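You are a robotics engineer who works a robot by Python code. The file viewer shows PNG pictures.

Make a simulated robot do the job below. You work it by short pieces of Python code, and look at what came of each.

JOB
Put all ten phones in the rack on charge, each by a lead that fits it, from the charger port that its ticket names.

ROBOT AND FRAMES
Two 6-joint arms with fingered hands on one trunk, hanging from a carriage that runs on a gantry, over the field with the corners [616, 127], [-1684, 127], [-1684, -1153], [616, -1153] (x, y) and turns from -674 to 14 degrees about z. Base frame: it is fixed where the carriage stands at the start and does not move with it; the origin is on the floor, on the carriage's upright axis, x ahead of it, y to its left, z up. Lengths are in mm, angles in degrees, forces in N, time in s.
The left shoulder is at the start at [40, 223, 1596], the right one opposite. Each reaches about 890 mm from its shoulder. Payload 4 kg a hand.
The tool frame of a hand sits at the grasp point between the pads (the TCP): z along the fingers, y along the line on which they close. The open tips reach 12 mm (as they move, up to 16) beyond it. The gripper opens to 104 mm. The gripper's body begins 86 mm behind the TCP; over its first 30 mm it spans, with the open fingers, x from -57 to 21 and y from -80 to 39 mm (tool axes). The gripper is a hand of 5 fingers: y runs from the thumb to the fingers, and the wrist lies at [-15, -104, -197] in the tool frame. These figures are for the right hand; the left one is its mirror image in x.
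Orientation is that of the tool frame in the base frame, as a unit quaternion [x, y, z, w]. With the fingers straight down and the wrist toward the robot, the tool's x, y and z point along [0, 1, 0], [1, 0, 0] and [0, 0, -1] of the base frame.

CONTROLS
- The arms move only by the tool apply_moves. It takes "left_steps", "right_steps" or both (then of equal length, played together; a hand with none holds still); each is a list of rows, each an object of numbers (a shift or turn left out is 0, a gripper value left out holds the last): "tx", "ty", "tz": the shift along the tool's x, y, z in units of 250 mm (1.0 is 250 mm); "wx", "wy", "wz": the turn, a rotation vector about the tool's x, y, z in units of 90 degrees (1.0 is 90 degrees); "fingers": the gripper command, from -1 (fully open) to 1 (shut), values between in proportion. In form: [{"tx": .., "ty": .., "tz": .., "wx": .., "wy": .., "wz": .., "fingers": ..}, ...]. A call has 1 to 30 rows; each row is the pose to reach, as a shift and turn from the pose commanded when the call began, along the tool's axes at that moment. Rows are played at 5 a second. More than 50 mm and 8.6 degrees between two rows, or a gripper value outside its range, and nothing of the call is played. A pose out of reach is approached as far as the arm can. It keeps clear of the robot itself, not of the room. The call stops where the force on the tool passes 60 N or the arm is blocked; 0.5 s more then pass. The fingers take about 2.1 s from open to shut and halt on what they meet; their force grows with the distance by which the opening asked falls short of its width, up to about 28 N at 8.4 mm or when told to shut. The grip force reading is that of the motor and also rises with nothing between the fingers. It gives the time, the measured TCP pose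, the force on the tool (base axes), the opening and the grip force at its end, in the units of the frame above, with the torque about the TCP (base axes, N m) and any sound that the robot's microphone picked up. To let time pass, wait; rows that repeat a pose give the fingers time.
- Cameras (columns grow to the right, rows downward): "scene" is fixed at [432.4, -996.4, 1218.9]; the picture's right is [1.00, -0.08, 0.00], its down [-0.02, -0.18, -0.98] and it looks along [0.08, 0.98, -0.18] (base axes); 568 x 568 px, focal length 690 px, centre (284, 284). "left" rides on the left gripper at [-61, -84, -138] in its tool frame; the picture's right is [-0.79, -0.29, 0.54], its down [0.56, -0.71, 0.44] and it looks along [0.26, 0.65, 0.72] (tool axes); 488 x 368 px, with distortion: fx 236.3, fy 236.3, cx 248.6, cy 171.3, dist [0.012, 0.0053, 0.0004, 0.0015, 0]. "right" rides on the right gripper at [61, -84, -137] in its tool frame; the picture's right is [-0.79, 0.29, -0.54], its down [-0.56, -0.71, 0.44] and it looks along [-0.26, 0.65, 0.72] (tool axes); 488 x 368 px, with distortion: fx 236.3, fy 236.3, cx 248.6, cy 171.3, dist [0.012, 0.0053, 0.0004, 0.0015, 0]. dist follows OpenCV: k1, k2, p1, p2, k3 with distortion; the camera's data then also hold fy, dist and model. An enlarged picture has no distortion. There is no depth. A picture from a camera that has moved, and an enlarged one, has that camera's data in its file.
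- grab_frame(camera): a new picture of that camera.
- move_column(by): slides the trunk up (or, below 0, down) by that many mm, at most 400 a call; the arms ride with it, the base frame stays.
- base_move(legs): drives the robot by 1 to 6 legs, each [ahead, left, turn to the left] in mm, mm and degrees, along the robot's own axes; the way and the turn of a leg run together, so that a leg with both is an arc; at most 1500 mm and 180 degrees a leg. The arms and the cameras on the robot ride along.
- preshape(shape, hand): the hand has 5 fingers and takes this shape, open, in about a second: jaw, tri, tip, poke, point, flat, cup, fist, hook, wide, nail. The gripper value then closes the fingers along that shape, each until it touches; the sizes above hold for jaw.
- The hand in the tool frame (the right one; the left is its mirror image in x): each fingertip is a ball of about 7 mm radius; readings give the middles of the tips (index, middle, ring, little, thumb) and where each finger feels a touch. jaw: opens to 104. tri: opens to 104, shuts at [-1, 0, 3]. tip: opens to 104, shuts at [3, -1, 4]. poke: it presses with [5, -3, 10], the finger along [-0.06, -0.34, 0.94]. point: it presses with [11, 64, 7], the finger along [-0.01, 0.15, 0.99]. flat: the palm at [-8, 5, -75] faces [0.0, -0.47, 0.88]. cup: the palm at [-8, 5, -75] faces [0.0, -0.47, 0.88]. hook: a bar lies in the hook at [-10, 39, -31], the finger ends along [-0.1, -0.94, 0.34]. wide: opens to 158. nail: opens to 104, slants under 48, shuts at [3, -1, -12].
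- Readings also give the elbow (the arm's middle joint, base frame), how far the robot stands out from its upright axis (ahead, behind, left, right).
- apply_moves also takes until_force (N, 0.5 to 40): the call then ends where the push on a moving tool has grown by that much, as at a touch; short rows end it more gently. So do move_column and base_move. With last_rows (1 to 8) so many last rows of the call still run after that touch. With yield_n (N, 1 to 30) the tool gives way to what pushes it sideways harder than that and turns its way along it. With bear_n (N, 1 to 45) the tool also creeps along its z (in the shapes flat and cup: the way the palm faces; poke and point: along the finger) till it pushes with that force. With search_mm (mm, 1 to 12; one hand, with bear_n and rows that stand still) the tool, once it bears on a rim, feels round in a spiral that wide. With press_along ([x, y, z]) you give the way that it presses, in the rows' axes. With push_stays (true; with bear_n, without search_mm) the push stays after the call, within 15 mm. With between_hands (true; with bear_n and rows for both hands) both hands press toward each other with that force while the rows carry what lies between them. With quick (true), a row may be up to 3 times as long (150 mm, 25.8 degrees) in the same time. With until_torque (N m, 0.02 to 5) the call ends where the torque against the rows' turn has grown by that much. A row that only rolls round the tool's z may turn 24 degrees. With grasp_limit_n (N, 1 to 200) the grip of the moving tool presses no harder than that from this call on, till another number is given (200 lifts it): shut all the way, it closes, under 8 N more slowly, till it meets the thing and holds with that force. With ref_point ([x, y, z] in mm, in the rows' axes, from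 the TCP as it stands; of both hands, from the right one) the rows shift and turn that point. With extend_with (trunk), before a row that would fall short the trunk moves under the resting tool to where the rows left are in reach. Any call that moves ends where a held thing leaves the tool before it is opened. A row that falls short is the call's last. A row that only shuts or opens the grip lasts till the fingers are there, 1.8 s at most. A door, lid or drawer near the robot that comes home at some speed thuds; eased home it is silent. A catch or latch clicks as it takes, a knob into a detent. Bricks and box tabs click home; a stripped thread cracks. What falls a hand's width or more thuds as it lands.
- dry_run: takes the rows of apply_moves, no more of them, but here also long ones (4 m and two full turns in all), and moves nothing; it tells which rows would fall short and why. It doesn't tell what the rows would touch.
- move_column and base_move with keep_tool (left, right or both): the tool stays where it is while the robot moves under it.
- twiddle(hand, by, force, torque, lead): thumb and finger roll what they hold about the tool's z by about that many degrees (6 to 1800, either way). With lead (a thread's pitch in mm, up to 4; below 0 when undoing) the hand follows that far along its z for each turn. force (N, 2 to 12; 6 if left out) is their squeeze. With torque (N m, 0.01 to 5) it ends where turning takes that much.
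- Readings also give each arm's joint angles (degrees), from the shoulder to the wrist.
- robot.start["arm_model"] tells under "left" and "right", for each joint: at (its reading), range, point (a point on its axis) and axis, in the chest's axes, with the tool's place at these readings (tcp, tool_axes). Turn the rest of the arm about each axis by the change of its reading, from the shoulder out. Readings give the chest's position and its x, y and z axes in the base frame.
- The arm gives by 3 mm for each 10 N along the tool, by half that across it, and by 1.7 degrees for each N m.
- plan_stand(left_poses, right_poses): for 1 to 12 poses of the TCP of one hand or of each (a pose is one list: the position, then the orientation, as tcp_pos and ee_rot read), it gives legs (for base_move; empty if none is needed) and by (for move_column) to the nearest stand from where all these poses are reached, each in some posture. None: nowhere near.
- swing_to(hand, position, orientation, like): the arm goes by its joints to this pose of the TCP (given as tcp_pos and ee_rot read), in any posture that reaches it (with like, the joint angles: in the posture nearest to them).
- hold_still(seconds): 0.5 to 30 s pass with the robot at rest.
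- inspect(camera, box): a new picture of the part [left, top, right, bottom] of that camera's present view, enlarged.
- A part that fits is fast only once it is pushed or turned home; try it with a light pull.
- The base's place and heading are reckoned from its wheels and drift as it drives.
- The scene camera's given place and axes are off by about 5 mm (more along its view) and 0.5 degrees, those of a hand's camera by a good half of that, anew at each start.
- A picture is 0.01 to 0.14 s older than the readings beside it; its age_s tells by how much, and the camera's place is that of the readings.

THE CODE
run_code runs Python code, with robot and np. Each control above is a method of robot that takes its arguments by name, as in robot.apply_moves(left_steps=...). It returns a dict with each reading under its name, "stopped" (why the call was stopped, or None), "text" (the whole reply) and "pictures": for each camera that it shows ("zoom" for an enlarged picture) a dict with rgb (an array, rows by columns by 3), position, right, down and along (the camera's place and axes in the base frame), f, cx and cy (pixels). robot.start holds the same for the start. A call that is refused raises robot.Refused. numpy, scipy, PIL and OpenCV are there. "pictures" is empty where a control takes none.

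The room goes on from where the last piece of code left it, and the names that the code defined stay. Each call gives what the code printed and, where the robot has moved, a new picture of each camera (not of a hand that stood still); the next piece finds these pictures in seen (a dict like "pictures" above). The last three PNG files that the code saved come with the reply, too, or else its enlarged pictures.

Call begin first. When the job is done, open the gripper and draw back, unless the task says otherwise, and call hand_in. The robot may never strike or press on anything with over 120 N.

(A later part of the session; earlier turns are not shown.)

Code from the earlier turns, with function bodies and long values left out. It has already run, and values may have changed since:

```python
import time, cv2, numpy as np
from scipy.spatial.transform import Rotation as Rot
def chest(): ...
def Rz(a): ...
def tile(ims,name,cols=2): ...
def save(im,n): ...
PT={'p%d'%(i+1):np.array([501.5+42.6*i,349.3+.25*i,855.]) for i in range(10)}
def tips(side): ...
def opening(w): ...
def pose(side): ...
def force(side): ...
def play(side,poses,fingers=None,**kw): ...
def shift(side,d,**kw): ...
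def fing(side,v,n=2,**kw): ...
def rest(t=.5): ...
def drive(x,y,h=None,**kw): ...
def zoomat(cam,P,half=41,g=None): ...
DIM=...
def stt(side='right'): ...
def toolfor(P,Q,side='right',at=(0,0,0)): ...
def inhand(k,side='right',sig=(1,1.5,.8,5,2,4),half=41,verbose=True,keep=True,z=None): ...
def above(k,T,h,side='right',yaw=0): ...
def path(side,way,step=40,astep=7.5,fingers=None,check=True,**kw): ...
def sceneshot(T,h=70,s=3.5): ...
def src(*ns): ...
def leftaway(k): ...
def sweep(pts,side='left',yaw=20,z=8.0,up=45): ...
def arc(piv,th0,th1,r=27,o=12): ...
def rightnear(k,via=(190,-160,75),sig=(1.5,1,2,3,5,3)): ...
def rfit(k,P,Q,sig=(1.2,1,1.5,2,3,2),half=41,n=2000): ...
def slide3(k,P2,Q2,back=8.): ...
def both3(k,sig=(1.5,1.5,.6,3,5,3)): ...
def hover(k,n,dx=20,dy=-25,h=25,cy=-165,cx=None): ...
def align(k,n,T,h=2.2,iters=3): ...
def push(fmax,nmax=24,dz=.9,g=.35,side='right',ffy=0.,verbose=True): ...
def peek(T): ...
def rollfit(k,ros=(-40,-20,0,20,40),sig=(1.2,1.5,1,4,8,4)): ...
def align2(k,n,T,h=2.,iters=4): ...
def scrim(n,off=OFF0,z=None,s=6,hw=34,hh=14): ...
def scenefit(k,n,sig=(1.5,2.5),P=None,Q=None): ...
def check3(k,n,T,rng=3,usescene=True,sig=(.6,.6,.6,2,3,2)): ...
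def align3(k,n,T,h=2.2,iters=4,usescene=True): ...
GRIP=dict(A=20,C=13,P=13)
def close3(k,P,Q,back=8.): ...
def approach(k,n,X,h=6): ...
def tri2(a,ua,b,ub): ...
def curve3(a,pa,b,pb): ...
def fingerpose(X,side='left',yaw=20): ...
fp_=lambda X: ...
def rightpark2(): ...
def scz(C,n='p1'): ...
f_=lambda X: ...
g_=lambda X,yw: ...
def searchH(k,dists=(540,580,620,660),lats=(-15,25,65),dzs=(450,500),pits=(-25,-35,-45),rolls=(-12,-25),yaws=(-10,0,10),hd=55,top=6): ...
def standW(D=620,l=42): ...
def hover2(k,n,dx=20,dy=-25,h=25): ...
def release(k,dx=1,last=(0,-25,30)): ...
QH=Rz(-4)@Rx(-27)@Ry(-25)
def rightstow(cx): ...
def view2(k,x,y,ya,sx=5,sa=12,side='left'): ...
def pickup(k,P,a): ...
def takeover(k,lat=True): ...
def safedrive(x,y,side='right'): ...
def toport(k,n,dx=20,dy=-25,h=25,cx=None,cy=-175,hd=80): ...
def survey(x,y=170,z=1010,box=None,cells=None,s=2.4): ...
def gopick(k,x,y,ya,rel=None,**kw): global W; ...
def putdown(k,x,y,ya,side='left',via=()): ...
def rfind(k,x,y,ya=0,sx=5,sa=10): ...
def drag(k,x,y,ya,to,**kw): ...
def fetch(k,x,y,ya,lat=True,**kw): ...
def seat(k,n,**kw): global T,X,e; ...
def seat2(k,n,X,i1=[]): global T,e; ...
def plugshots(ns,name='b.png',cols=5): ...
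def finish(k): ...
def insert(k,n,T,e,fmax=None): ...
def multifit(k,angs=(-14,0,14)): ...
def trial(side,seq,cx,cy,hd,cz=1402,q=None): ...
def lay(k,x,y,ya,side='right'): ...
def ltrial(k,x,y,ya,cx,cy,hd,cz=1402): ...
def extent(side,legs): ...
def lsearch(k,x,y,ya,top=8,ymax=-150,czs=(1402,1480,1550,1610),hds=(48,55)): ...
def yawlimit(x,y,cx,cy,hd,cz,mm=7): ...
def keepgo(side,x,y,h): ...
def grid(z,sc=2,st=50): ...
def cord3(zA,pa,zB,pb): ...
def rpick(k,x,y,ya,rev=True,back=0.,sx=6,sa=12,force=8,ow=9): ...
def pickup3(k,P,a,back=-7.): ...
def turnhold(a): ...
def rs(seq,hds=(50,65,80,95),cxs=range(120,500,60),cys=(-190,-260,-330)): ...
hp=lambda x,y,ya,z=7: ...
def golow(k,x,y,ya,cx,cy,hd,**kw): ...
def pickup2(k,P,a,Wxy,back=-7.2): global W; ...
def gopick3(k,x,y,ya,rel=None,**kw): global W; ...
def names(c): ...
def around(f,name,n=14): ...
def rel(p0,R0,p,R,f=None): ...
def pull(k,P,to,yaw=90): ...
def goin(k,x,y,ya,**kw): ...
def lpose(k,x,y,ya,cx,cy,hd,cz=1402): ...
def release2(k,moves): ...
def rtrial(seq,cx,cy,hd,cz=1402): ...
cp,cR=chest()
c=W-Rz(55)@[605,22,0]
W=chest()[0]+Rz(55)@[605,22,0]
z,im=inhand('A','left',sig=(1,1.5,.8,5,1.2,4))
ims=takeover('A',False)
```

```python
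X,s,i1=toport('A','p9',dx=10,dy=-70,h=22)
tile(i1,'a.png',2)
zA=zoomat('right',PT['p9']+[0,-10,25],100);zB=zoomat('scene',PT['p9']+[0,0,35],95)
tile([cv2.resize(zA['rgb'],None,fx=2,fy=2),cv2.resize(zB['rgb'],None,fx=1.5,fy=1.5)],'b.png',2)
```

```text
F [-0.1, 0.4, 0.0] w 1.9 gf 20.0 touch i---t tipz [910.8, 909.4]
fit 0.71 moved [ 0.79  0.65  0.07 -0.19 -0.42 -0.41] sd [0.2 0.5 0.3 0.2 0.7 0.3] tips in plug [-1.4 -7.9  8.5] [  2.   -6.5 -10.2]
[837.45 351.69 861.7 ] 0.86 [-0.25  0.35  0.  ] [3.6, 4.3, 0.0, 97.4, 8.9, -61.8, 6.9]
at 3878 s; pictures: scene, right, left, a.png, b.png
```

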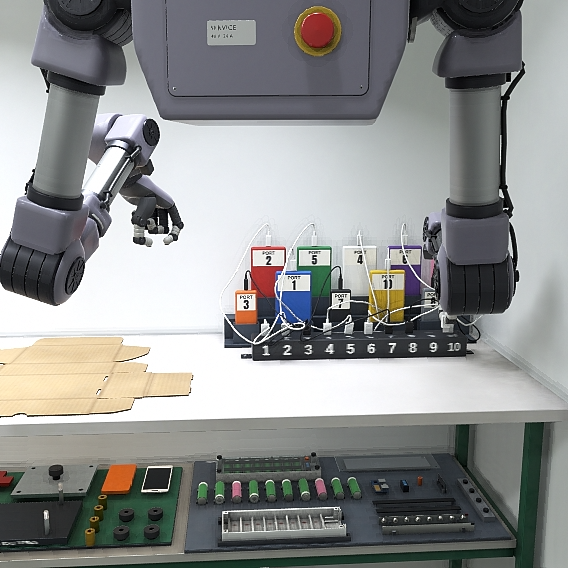

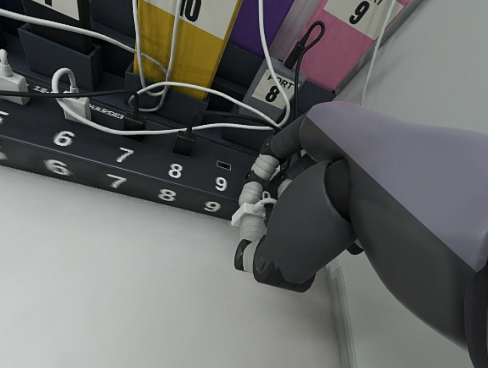

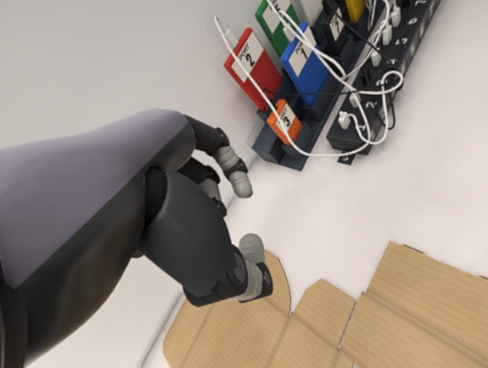

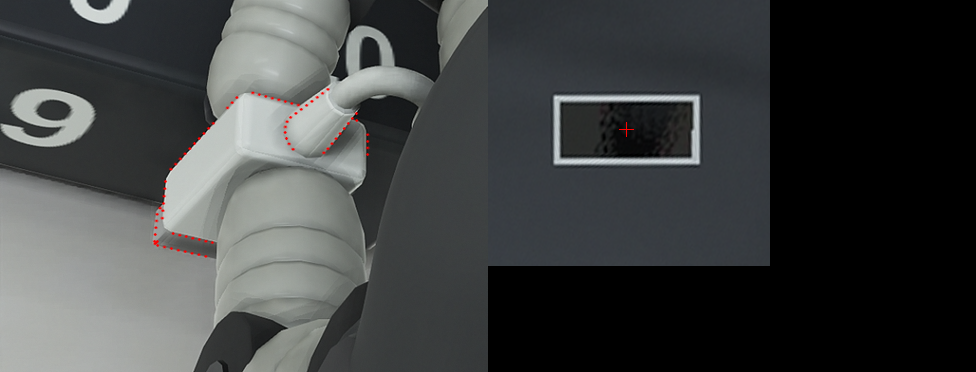

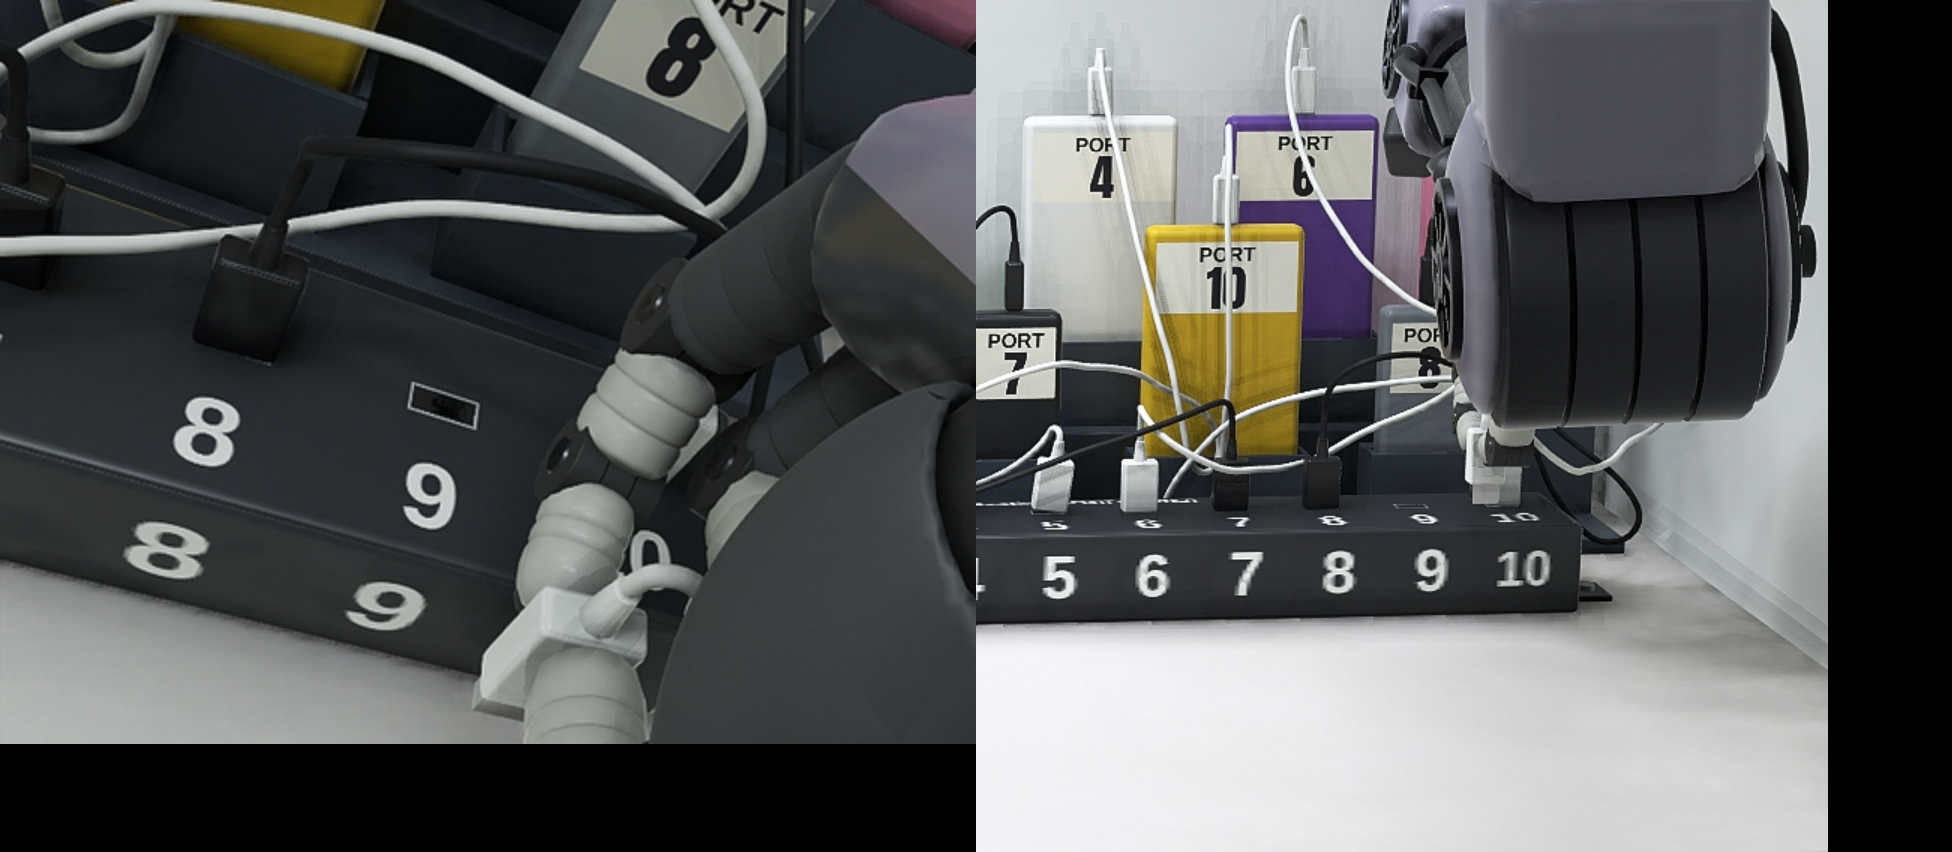

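```python
T=X.copy()
r=path('right',[above('A',T+[0,-55,0],12),above('A',T+[0,-20,0],8),above('A',T,6)],step=5,until_force=3);rest();print(r['stopped']);stt('right')
T,e,tl,ims=check3('A','p9',T)
zB=zoomat('scene',PT['p9']+[20,0,25],60)
tile(ims+[zB['rgb']],'a.png',3)
```

```text
None
F [-0.4, 1.0, 0.2] w 1.9 gf 19.9 touch i---t tipz [896.5, 894.9]
scene 0.81 dx 0.6 h 7.3 est h 6.4 tilt y 0.0
  hand: plug 0.72 rim 1.04 vis 0.56 T-PT [ 0.1  1.  -0.9] e [ 0.5 -1.   7.3] tilt [-0.3 -0.1 -0.2]
at 3883 s; pictures: scene, right, a.png
```

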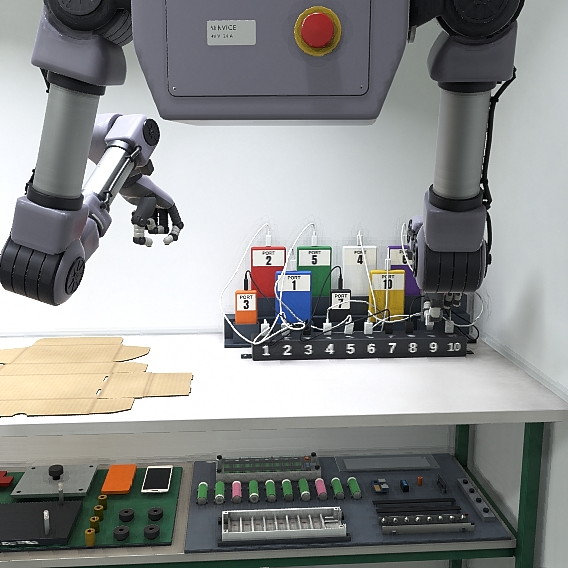

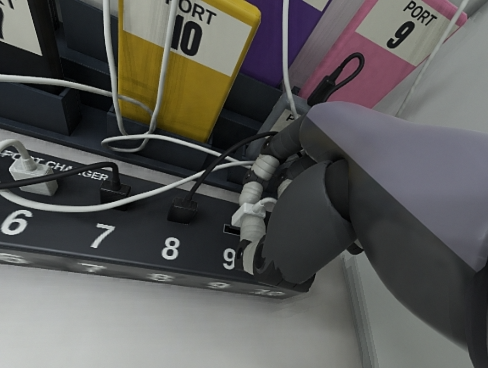

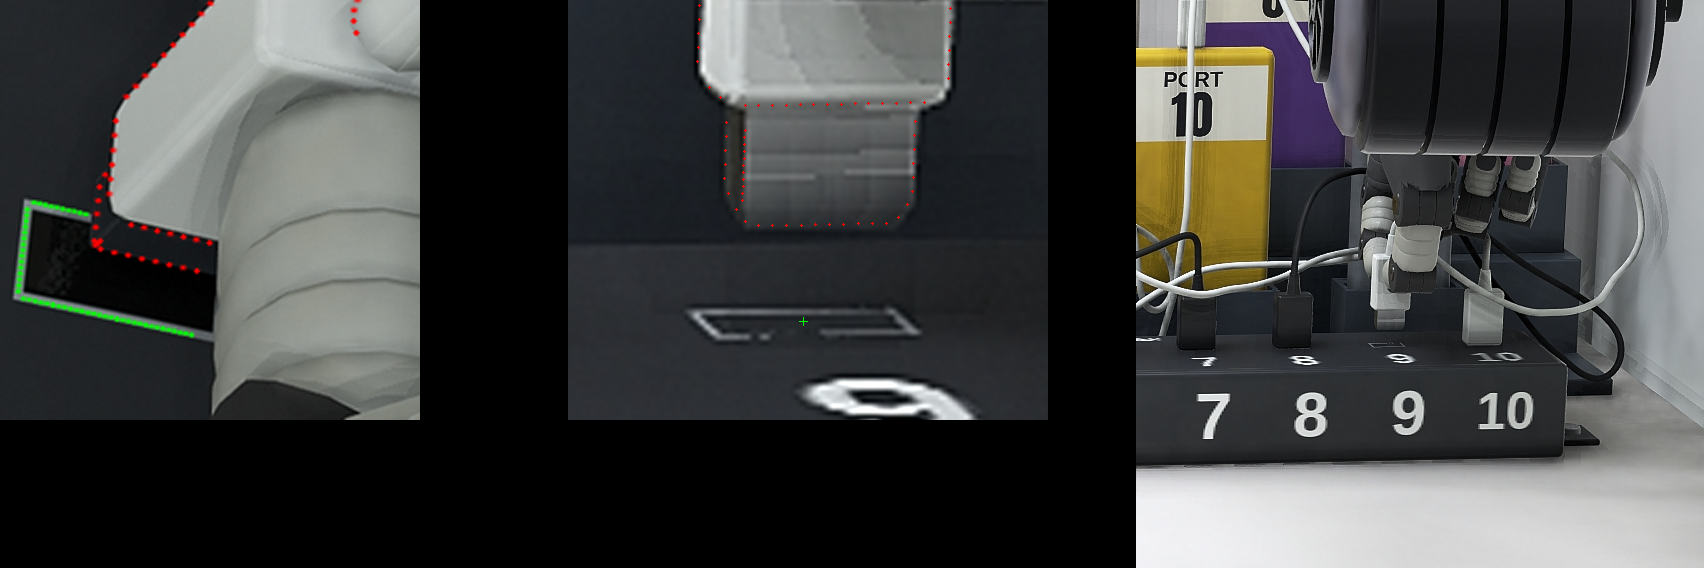

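```python
r=path('right',[above('A',T,2.2)],step=2,until_force=3);rest()
T,e,ims=align3('A','p9',T);stt('right')
zB=zoomat('scene',PT['p9']+[20,0,25],50)
tile(ims+[zB['rgb']],'a.png',3)
```

```text
scene 0.72 dx -0.4 h 1.4 est h 0.6 tilt y 0.7
  hand: plug 0.74 rim 0.88 vis 0.44 T-PT [-0.1  0.5 -0.8] e [0.  0.8 1.4] tilt [-0.1  0.2  0.5]
scene 0.70 dx -0.3 h 2.4 est h 0.9 tilt y 0.1
  hand: plug 0.73 rim 0.92 vis 0.45 T-PT [ 0.6  0.8 -1.5] e [-0.3 -0.3  2.4] tilt [-0.2  0.3  0.5]
F [-0.4, 0.0, 0.1] w 1.9 gf 19.9 touch i---t tipz [892.2, 890.5]
at 3885 s; pictures: scene, right, a.png
```

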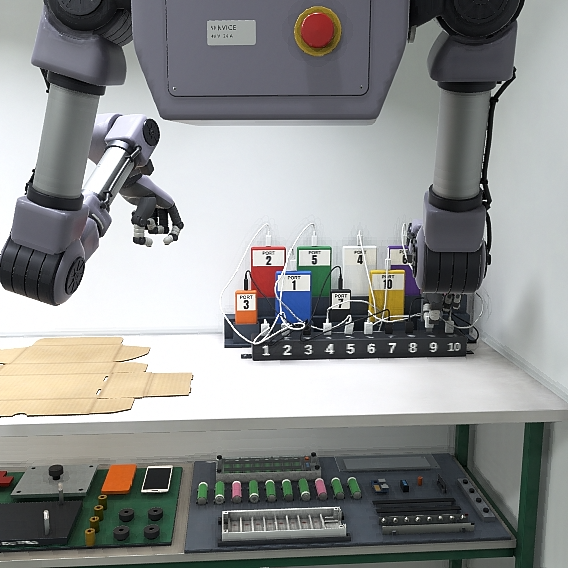

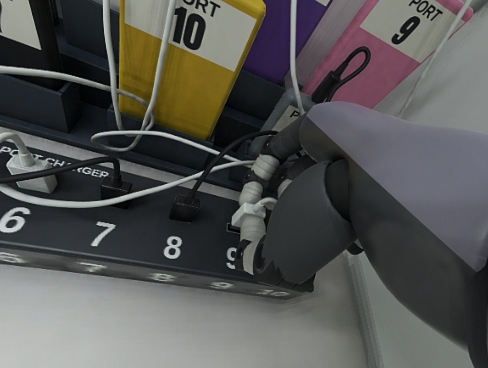

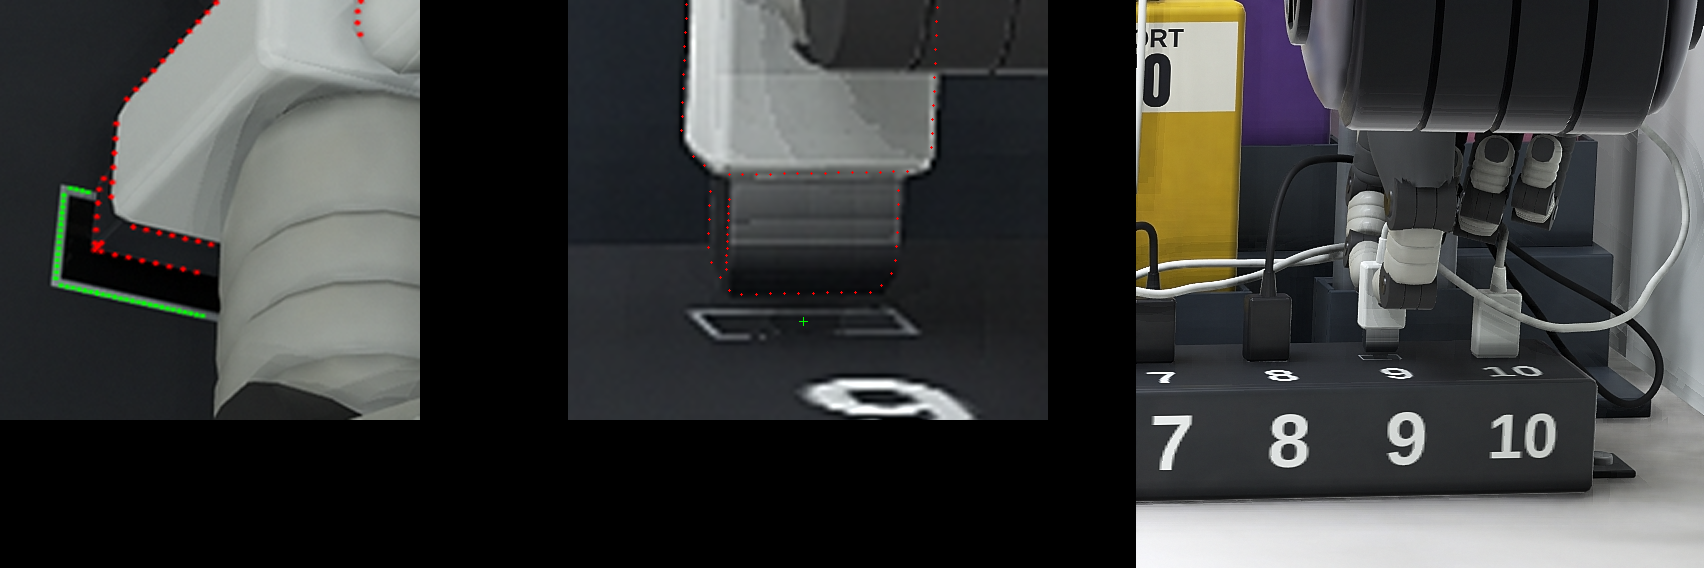

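```python
shift('right',[-e[0],-e[1],-e[2]+1],step=1)
snap,F=push(7.6,dz=.75,nmax=26);stt('right')
zB=zoomat('scene',PT['p9']+[20,0,25],50)
tile(peek(T)+[zB['rgb']],'a.png',3)
```

```text
0.8/-1.4:(0,-1,-0.5) 1.5/-0.5:(-1,-0,0.9) 2.2/1.8:(-0,0,2.1) 3.0/2.0:(-0,-1,3.0) 3.8/1.3:(-1,-1,3.7) 4.5/1.5:(-1,-2,5.2) 5.2/1.5:(-1,-0,4.9) 6.0/3.3:(-1,-0,6.7) 6.8/3.7:(0,-1,7.5) 7.5/3.7:(-0,-1,6.9) 8.2/4.1:(-1,-1,7.5) 9.0/3.7:(-1,0,7.9) | lat [-0.8 -1.9] gf 20.4
F [-1.2, 0.3, 7.9] w 2.5 gf 20.4 touch i---t tipz [881.8, 882.0]
at 3895 s; pictures: scene, right, a.png
```

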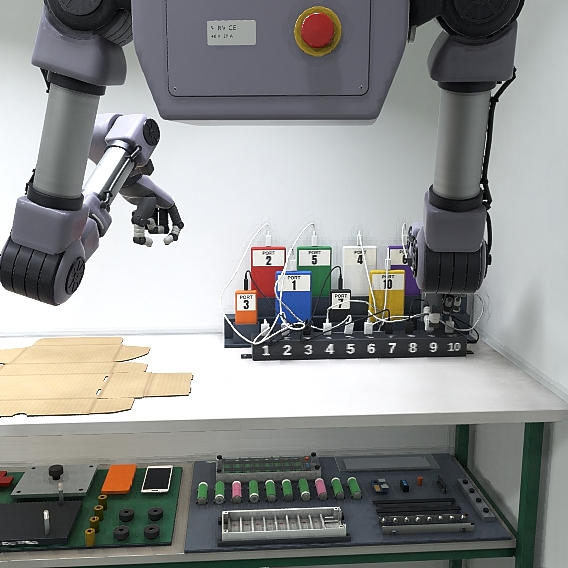

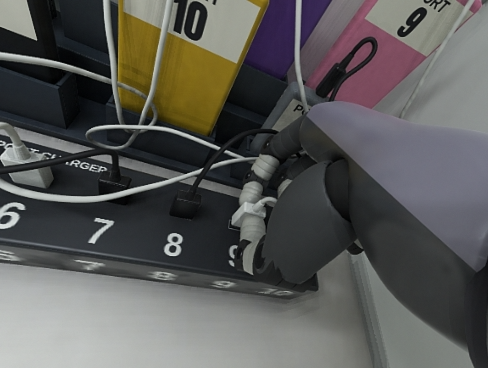

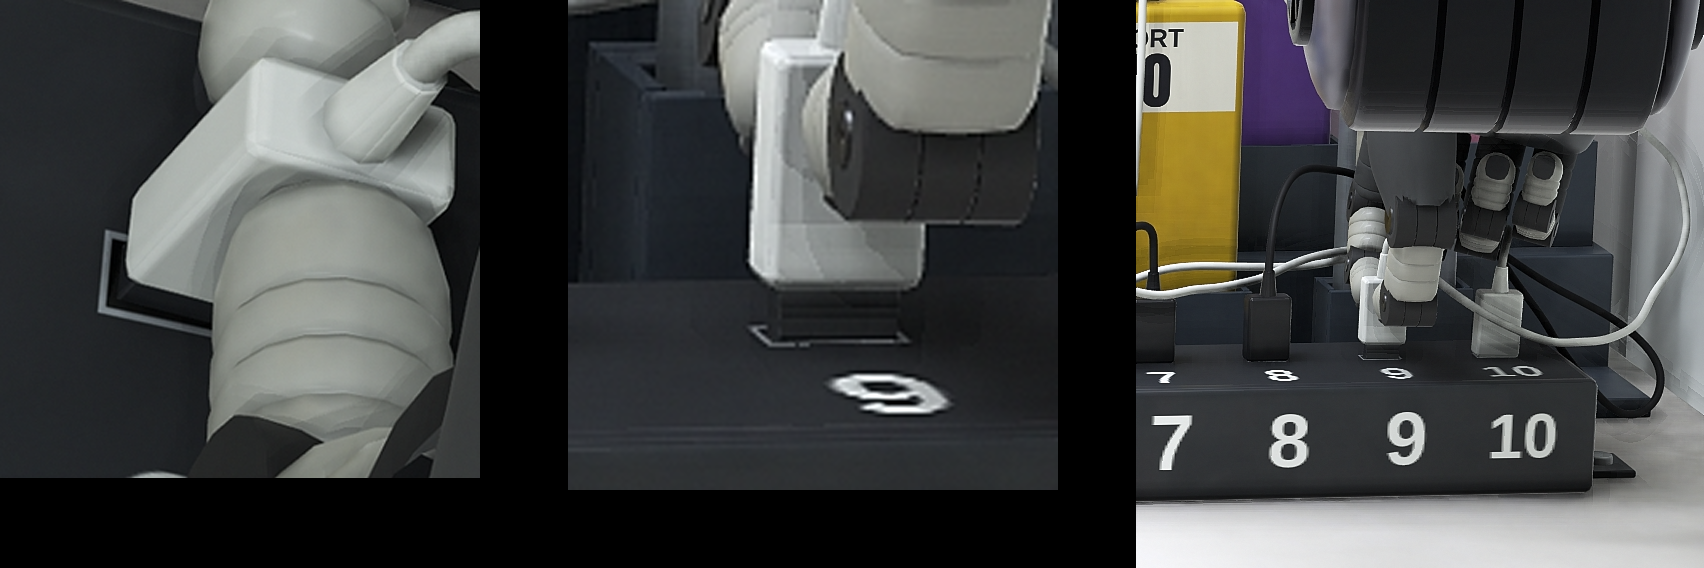

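```python
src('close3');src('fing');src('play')
c,Rc=pose('right');F=force('right')
path('right',[(c+[0,0,.42*max(F[2]-1,0)],Rc)],step=1.5);rest();stt('right')
fing('right',1,n=4,grasp_limit_n=2.5);stt('right')
i,t=tips('right');m=(i+t)/2;print(i.round(1),t.round(1))
zB=zoomat('scene',PT['p9']+[20,0,25],50)
tile(peek(T)+[zB['rgb']],'a.png',3)
```

```text
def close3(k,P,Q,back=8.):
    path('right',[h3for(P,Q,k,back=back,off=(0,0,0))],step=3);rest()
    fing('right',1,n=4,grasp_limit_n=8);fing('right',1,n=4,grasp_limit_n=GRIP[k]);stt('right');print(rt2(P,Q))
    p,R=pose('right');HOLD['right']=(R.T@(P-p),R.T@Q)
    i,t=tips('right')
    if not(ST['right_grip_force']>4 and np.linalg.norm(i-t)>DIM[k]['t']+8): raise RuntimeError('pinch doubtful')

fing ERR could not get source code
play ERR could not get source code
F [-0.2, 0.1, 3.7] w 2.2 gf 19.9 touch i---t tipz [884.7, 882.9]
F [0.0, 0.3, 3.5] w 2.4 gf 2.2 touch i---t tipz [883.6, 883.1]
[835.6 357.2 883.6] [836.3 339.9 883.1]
at 3897 s; pictures: scene, a.png
```

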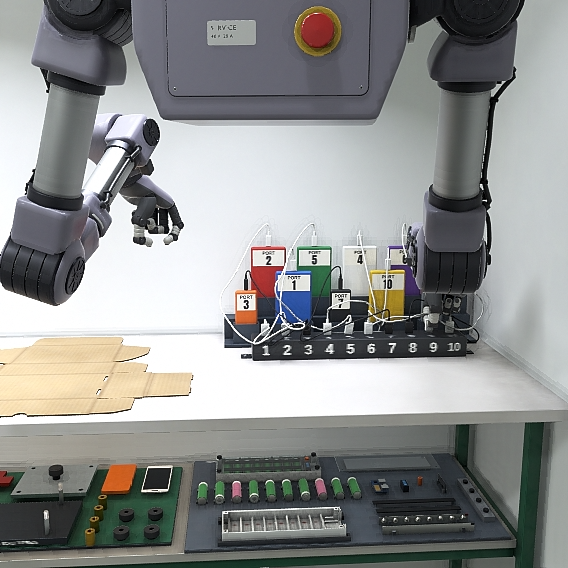

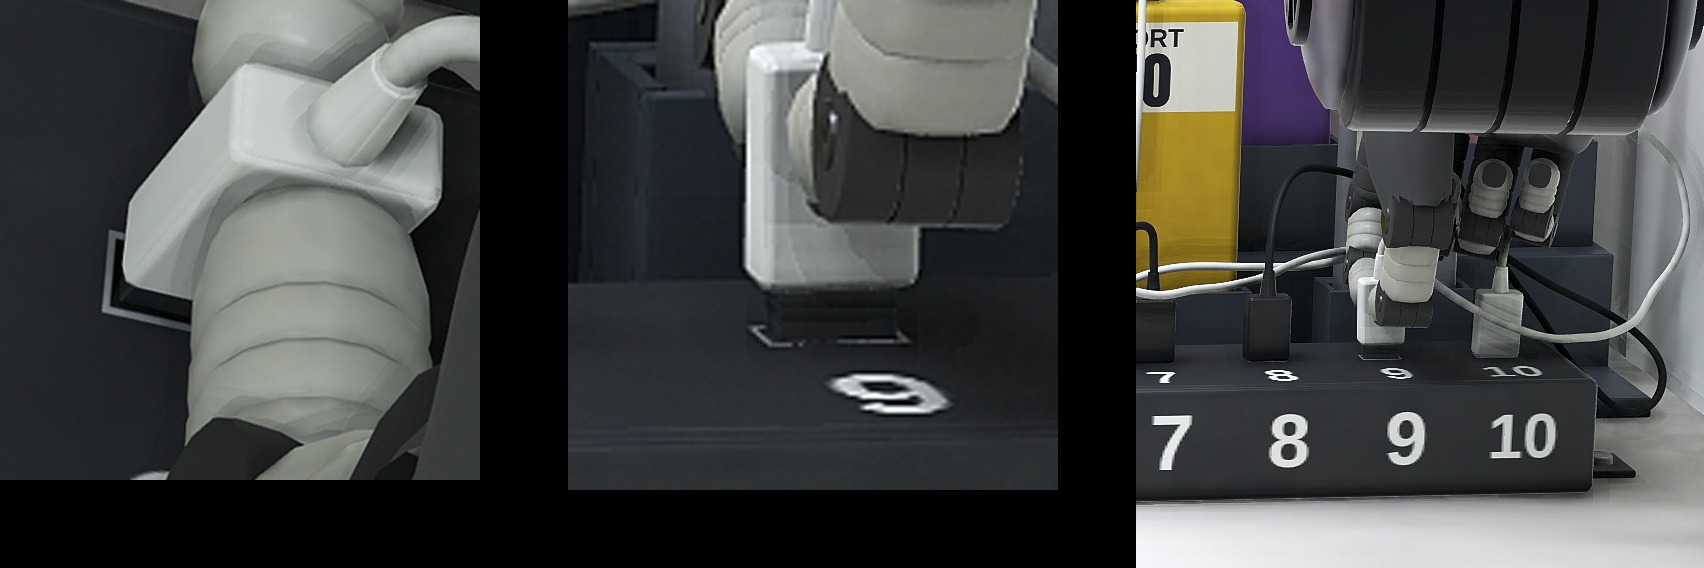

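```python
shift('right',[0,0,1.3],step=1.3);rest();stt('right')
def roll(a,axis=(0,1,0),astep=2):
    i,t=tips('right');m=(i+t)/2;c,Rc=pose('right');n=int(np.ceil(abs(a)/astep));rows=[]
    for j in range(1,n+1):
        Rr=Rot.from_rotvec(np.radians(a*j/n)*np.array(axis,float)).as_matrix();rows.append((m+Rr@(c-m),Rr@Rc))
    r=play('right',rows+[rows[-1]]*2);stt('right');print(np.round(tips('right'),1).tolist());return r
roll(-7)
zB=zoomat('scene',PT['p9']+[20,0,25],50)
tile(peek(T)+[zB['rgb']],'a.png',3)
```

```text
F [0.0, 0.0, 0.9] w 3.0 gf 2.3 touch i---t tipz [884.9, 884.4]
F [-1.1, 0.5, 0.0] w 3.1 gf 1.9 touch i---t tipz [885.1, 885.3]
[[836.0, 358.9, 885.1], [838.0, 339.1, 885.3]]
at 3900 s; pictures: scene, right, a.png
```

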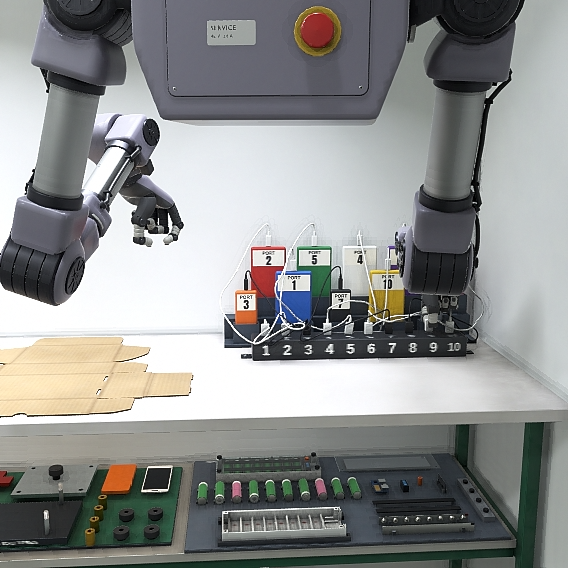

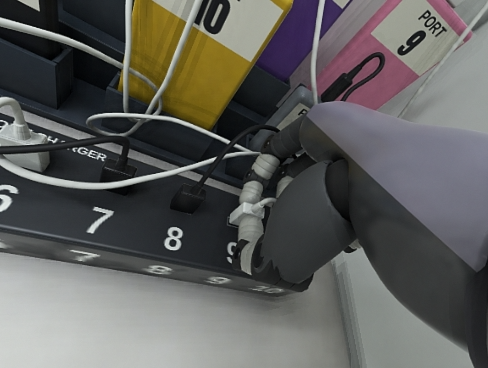

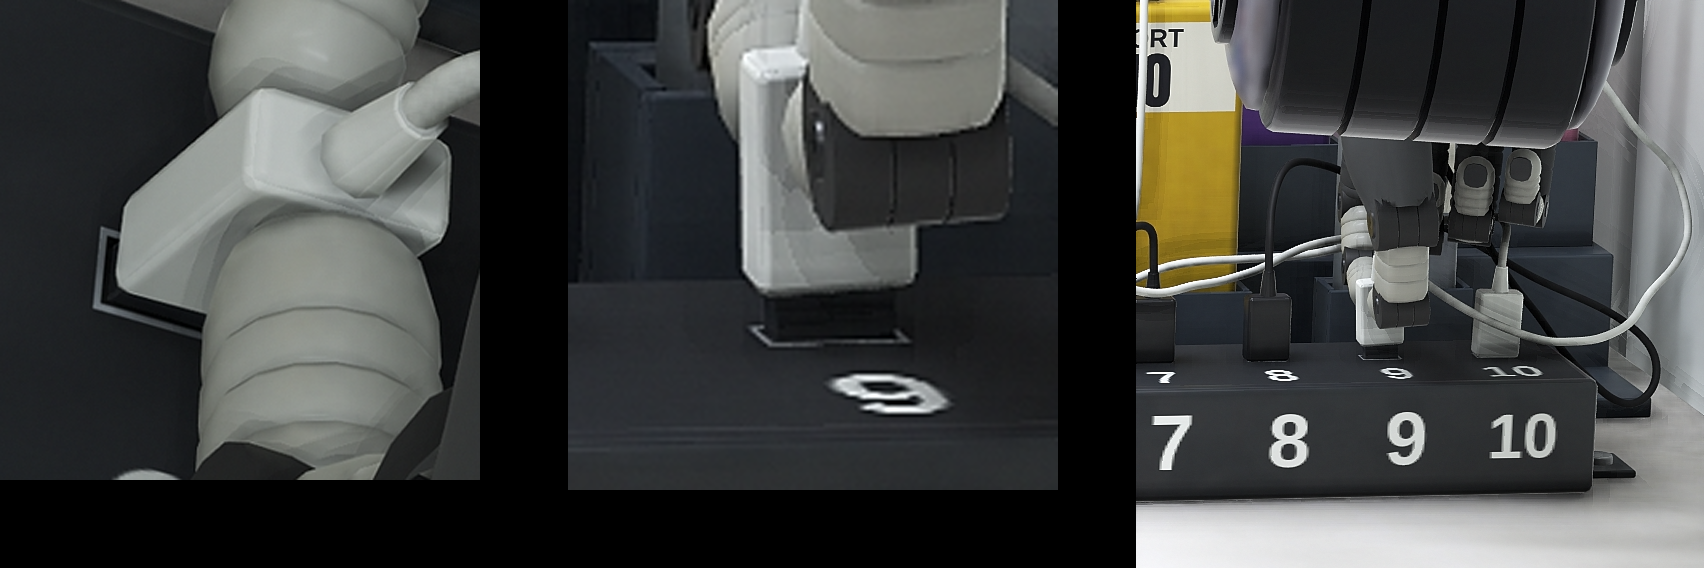

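```python
roll(-7);shift('right',[.5,0,0],step=1);rest()
fing('right',1,n=4,grasp_limit_n=GRIP['A']);stt('right')
im0=sceneshot(T)
snap=finish('A');print(snap);stt('right')
zB=zoomat('scene',PT['p9']+[20,0,25],50)
tile([im0]+peek(T)+[zB['rgb']],'a.png',4)
```

```text
F [-2.2, 0.4, 2.0] w 3.6 gf 2.2 touch i---t tipz [885.1, 885.9]
[[836.2, 358.9, 885.1], [836.8, 340.8, 885.9]]
F [-1.5, 1.6, 0.8] w 2.2 gf 19.9 touch i---t tipz [885.2, 885.5]
   >> heard: snap
0.9/0.2:(0,-0,3.5) 1.8/0.4:(-1,-1,4.7) 2.7/0.9:(-1,-1,6.4) 3.6/1.0:(-0,0,6.4) 4.5/1.1:(-2,-2,8.8) 5.4/1.8:(-2,-2,9.2) 6.3/2.0:(-0,-1,8.9) 7.2/2.6:(-1,-0,9.0) 8.1/3.9:(-1,0,9.2) 9.0/4.1:(-2,-1,11.6) 9.9/3.6:(-1,-2,12.4) 10.8/3.7:(-1,-2,12.2) 11.7/4.0:(-0,-1,13.6) 12.6/4.0:(-0,-1,12.8) 13.5/7.4:(-1,-1,13.1) 14.4/7.5:(-2,0,12.8) 15.3/7.2:(-1,1,11.7) | lat [-3.4 -2.5] gf 19.9
True
F [0.1, -1.8, 16.6] w 4.0 gf 19.6 touch i---t tipz [869.4, 869.4]
at 3916 s; pictures: scene, right
```

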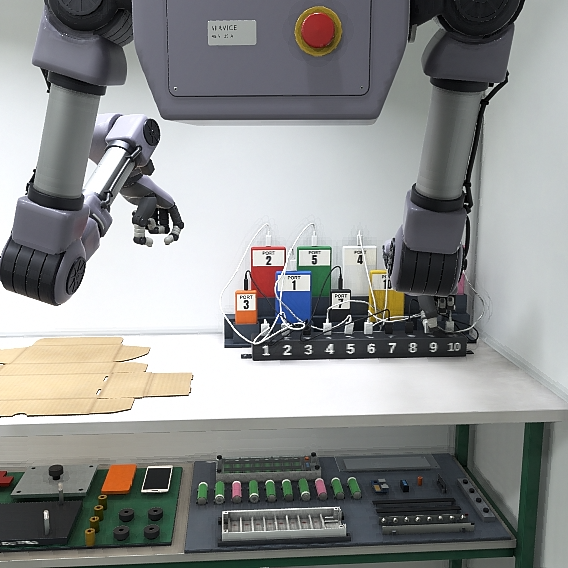

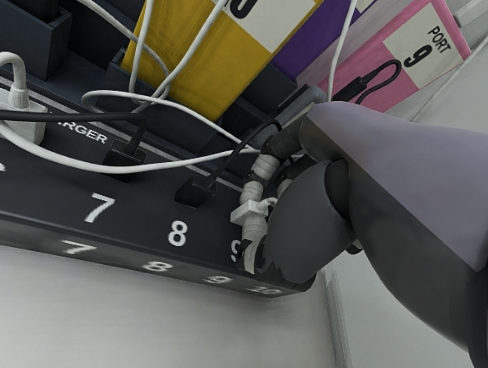

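```python
zB=zoomat('scene',PT['p9']+[20,0,25],50)
tile(peek(T)+[zB['rgb']],'a.png',3)
```

```text
at 3916 s; pictures: a.png
```

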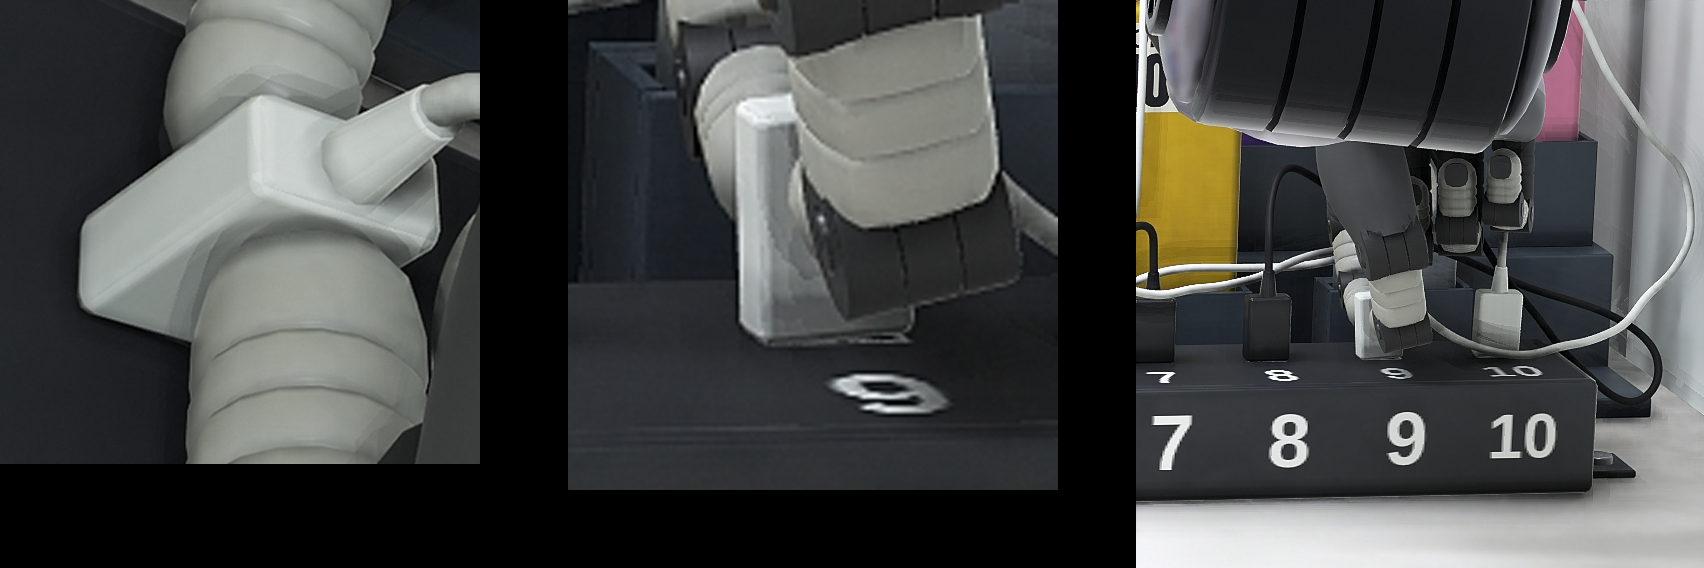

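```python
def unload(tol=1.5,n=8,g=(.2,.2,.3),fz=1.):
    for j in range(n):
        F=force('right')*1.;F[2]-=fz
        if np.linalg.norm(F)<tol: break
        c,Rc=pose('right');play('right',[(c+np.clip(F*np.array(g),-2,2),Rc)]*3)
    stt('right')
c,Rc=pose('right');path('right',[(c+[1.8,1.2,3.5],Rc)],step=1.2);rest();stt('right')
unload();im0=sceneshot(T)
fing('right',opening(DIM['A']['t']+8),n=4);stt('right')
for d in ([0,-1,10],[0,-2,15],[0,-6,20],[0,-12,20]):
    r=shift('right',d,step=5,until_force=3);stt('right')
    if r['stopped']: print('stopped');break
zB=zoomat('scene',PT['p9']+[20,0,25],50)
tile([im0,sceneshot(T),zB['rgb']],'a.png',3)
```

```text
F [-2.0, -1.5, 11.2] w 4.2 gf 20.1 touch i---t tipz [872.9, 872.9]
F [-0.1, 0.9, 1.6] w 1.7 gf 20.2 touch i---t tipz [877.0, 878.8]
F [2.0, 0.9, 0.2] w 16.4 gf 0.0 touch None tipz [878.5, 877.1]
F [0.3, -0.4, -0.3] w 16.4 gf 0.1 touch None tipz [888.3, 887.0]
F [0.0, -0.7, 0.5] w 16.3 gf 0.2 touch None tipz [903.5, 902.2]
F [-0.3, 0.3, 0.1] w 16.3 gf 0.0 touch None tipz [923.5, 922.1]
F [-0.2, 0.8, 0.0] w 16.3 gf 0.1 touch None tipz [943.5, 942.2]
at 3928 s; pictures: scene, right, a.png
```

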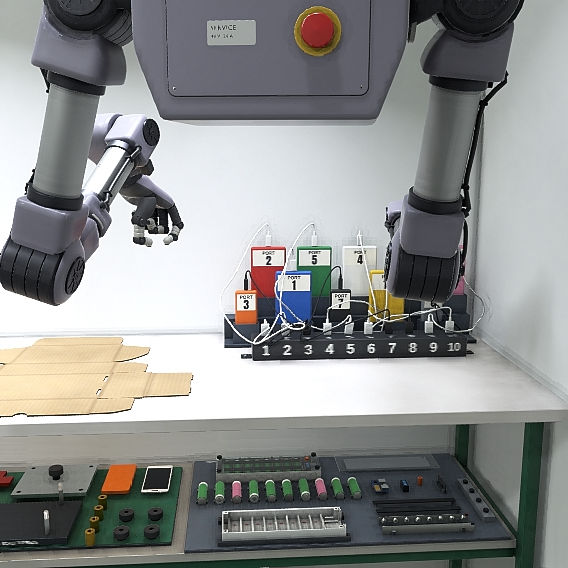

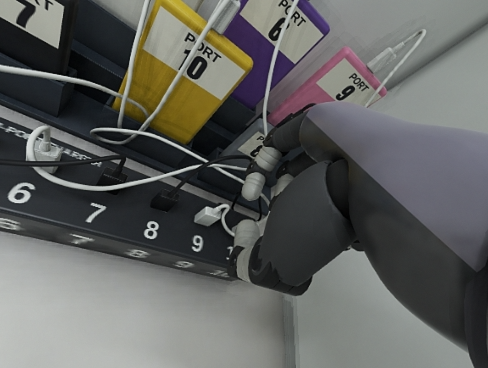

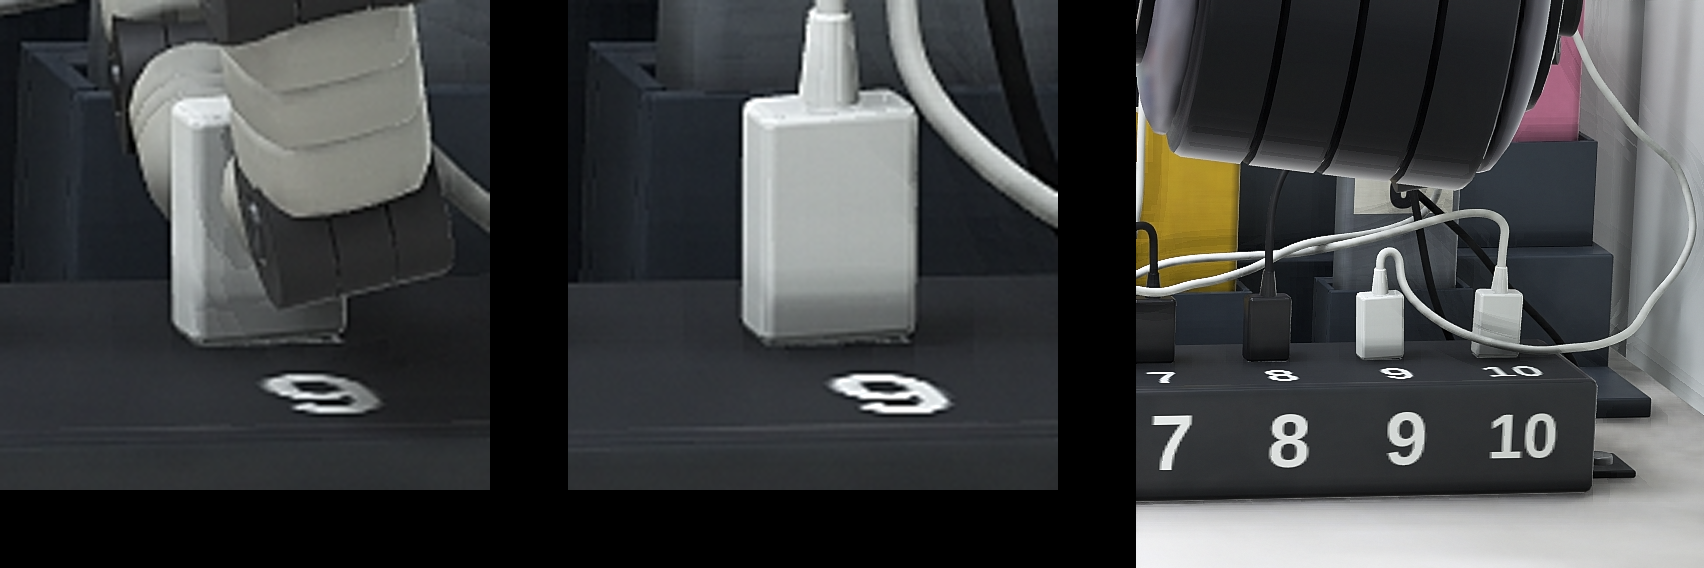

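```python
i,t=tips('right');print(i,t)
z1=zoomat('right',i+[0,10,0],75);z2=zoomat('scene',np.array([845,370,925.]),45)
tile([cv2.resize(z1['rgb'],None,fx=1.8,fy=1.8),cv2.resize(z2['rgb'],None,fx=1.3,fy=1.3)],'a.png',2)
```

```text
[834.   346.65 943.54] [833.21 314.45 942.21]
at 3928 s; pictures: a.png
```

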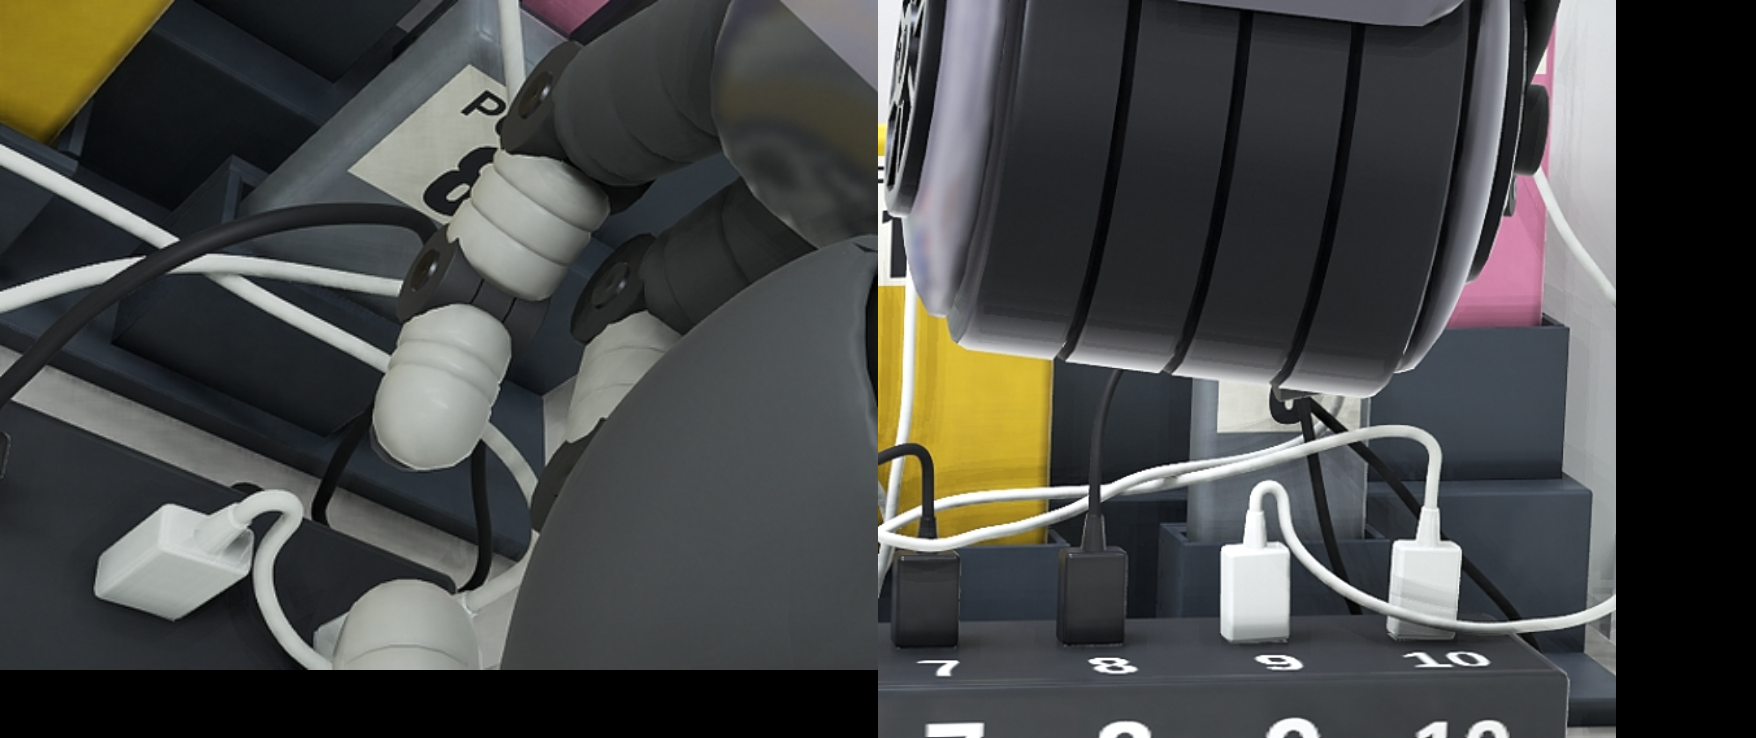

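```python
for d in ([0,-25,12],[0,-50,15]):
    r=shift('right',d,step=8,until_force=3);stt('right')
p,R=pose('right');RROLL=R.copy();print(p,R.round(3))
i,t=tips('right');MOFF=R.T@((i+t)/2-p);print('mid',MOFF,'axis',(i-t))
cp,cR=chest();print(cp)
drive(cp[0]-140,cp[1]-10,80)
p,R=pose('right');print(p)
zA=zoomat('right',PT['p5']+[0,0,25],100);zB=zoomat('scene',PT['p5']+[0,0,35],80)
tile([cv2.resize(zA['rgb'],None,fx=2,fy=2),cv2.resize(zB['rgb'],None,fx=1.5,fy=1.5)],'b.png',2)
plugshots(['p%d'%j for j in range(1,11)],'a.png')
```

```text
F [-0.1, 0.1, -0.5] w 16.3 gf 0.1 touch None tipz [955.5, 954.2]
F [0.1, 0.2, 0.5] w 16.3 gf 0.0 touch None tipz [970.4, 969.1]
[839.09 255.13 957.22] [[-0.96  0.24  0.1 ]
 [ 0.25  0.96  0.07]
 [-0.08  0.09 -0.99]]
mid [  4.2   -0.1  -12.95] axis [ 0.8 32.2  1.3]
[ 488.1 -174.4 1402.4]
[698.5 246.6 956. ]
at 3934 s; pictures: scene, right, left, b.png, a.png
```

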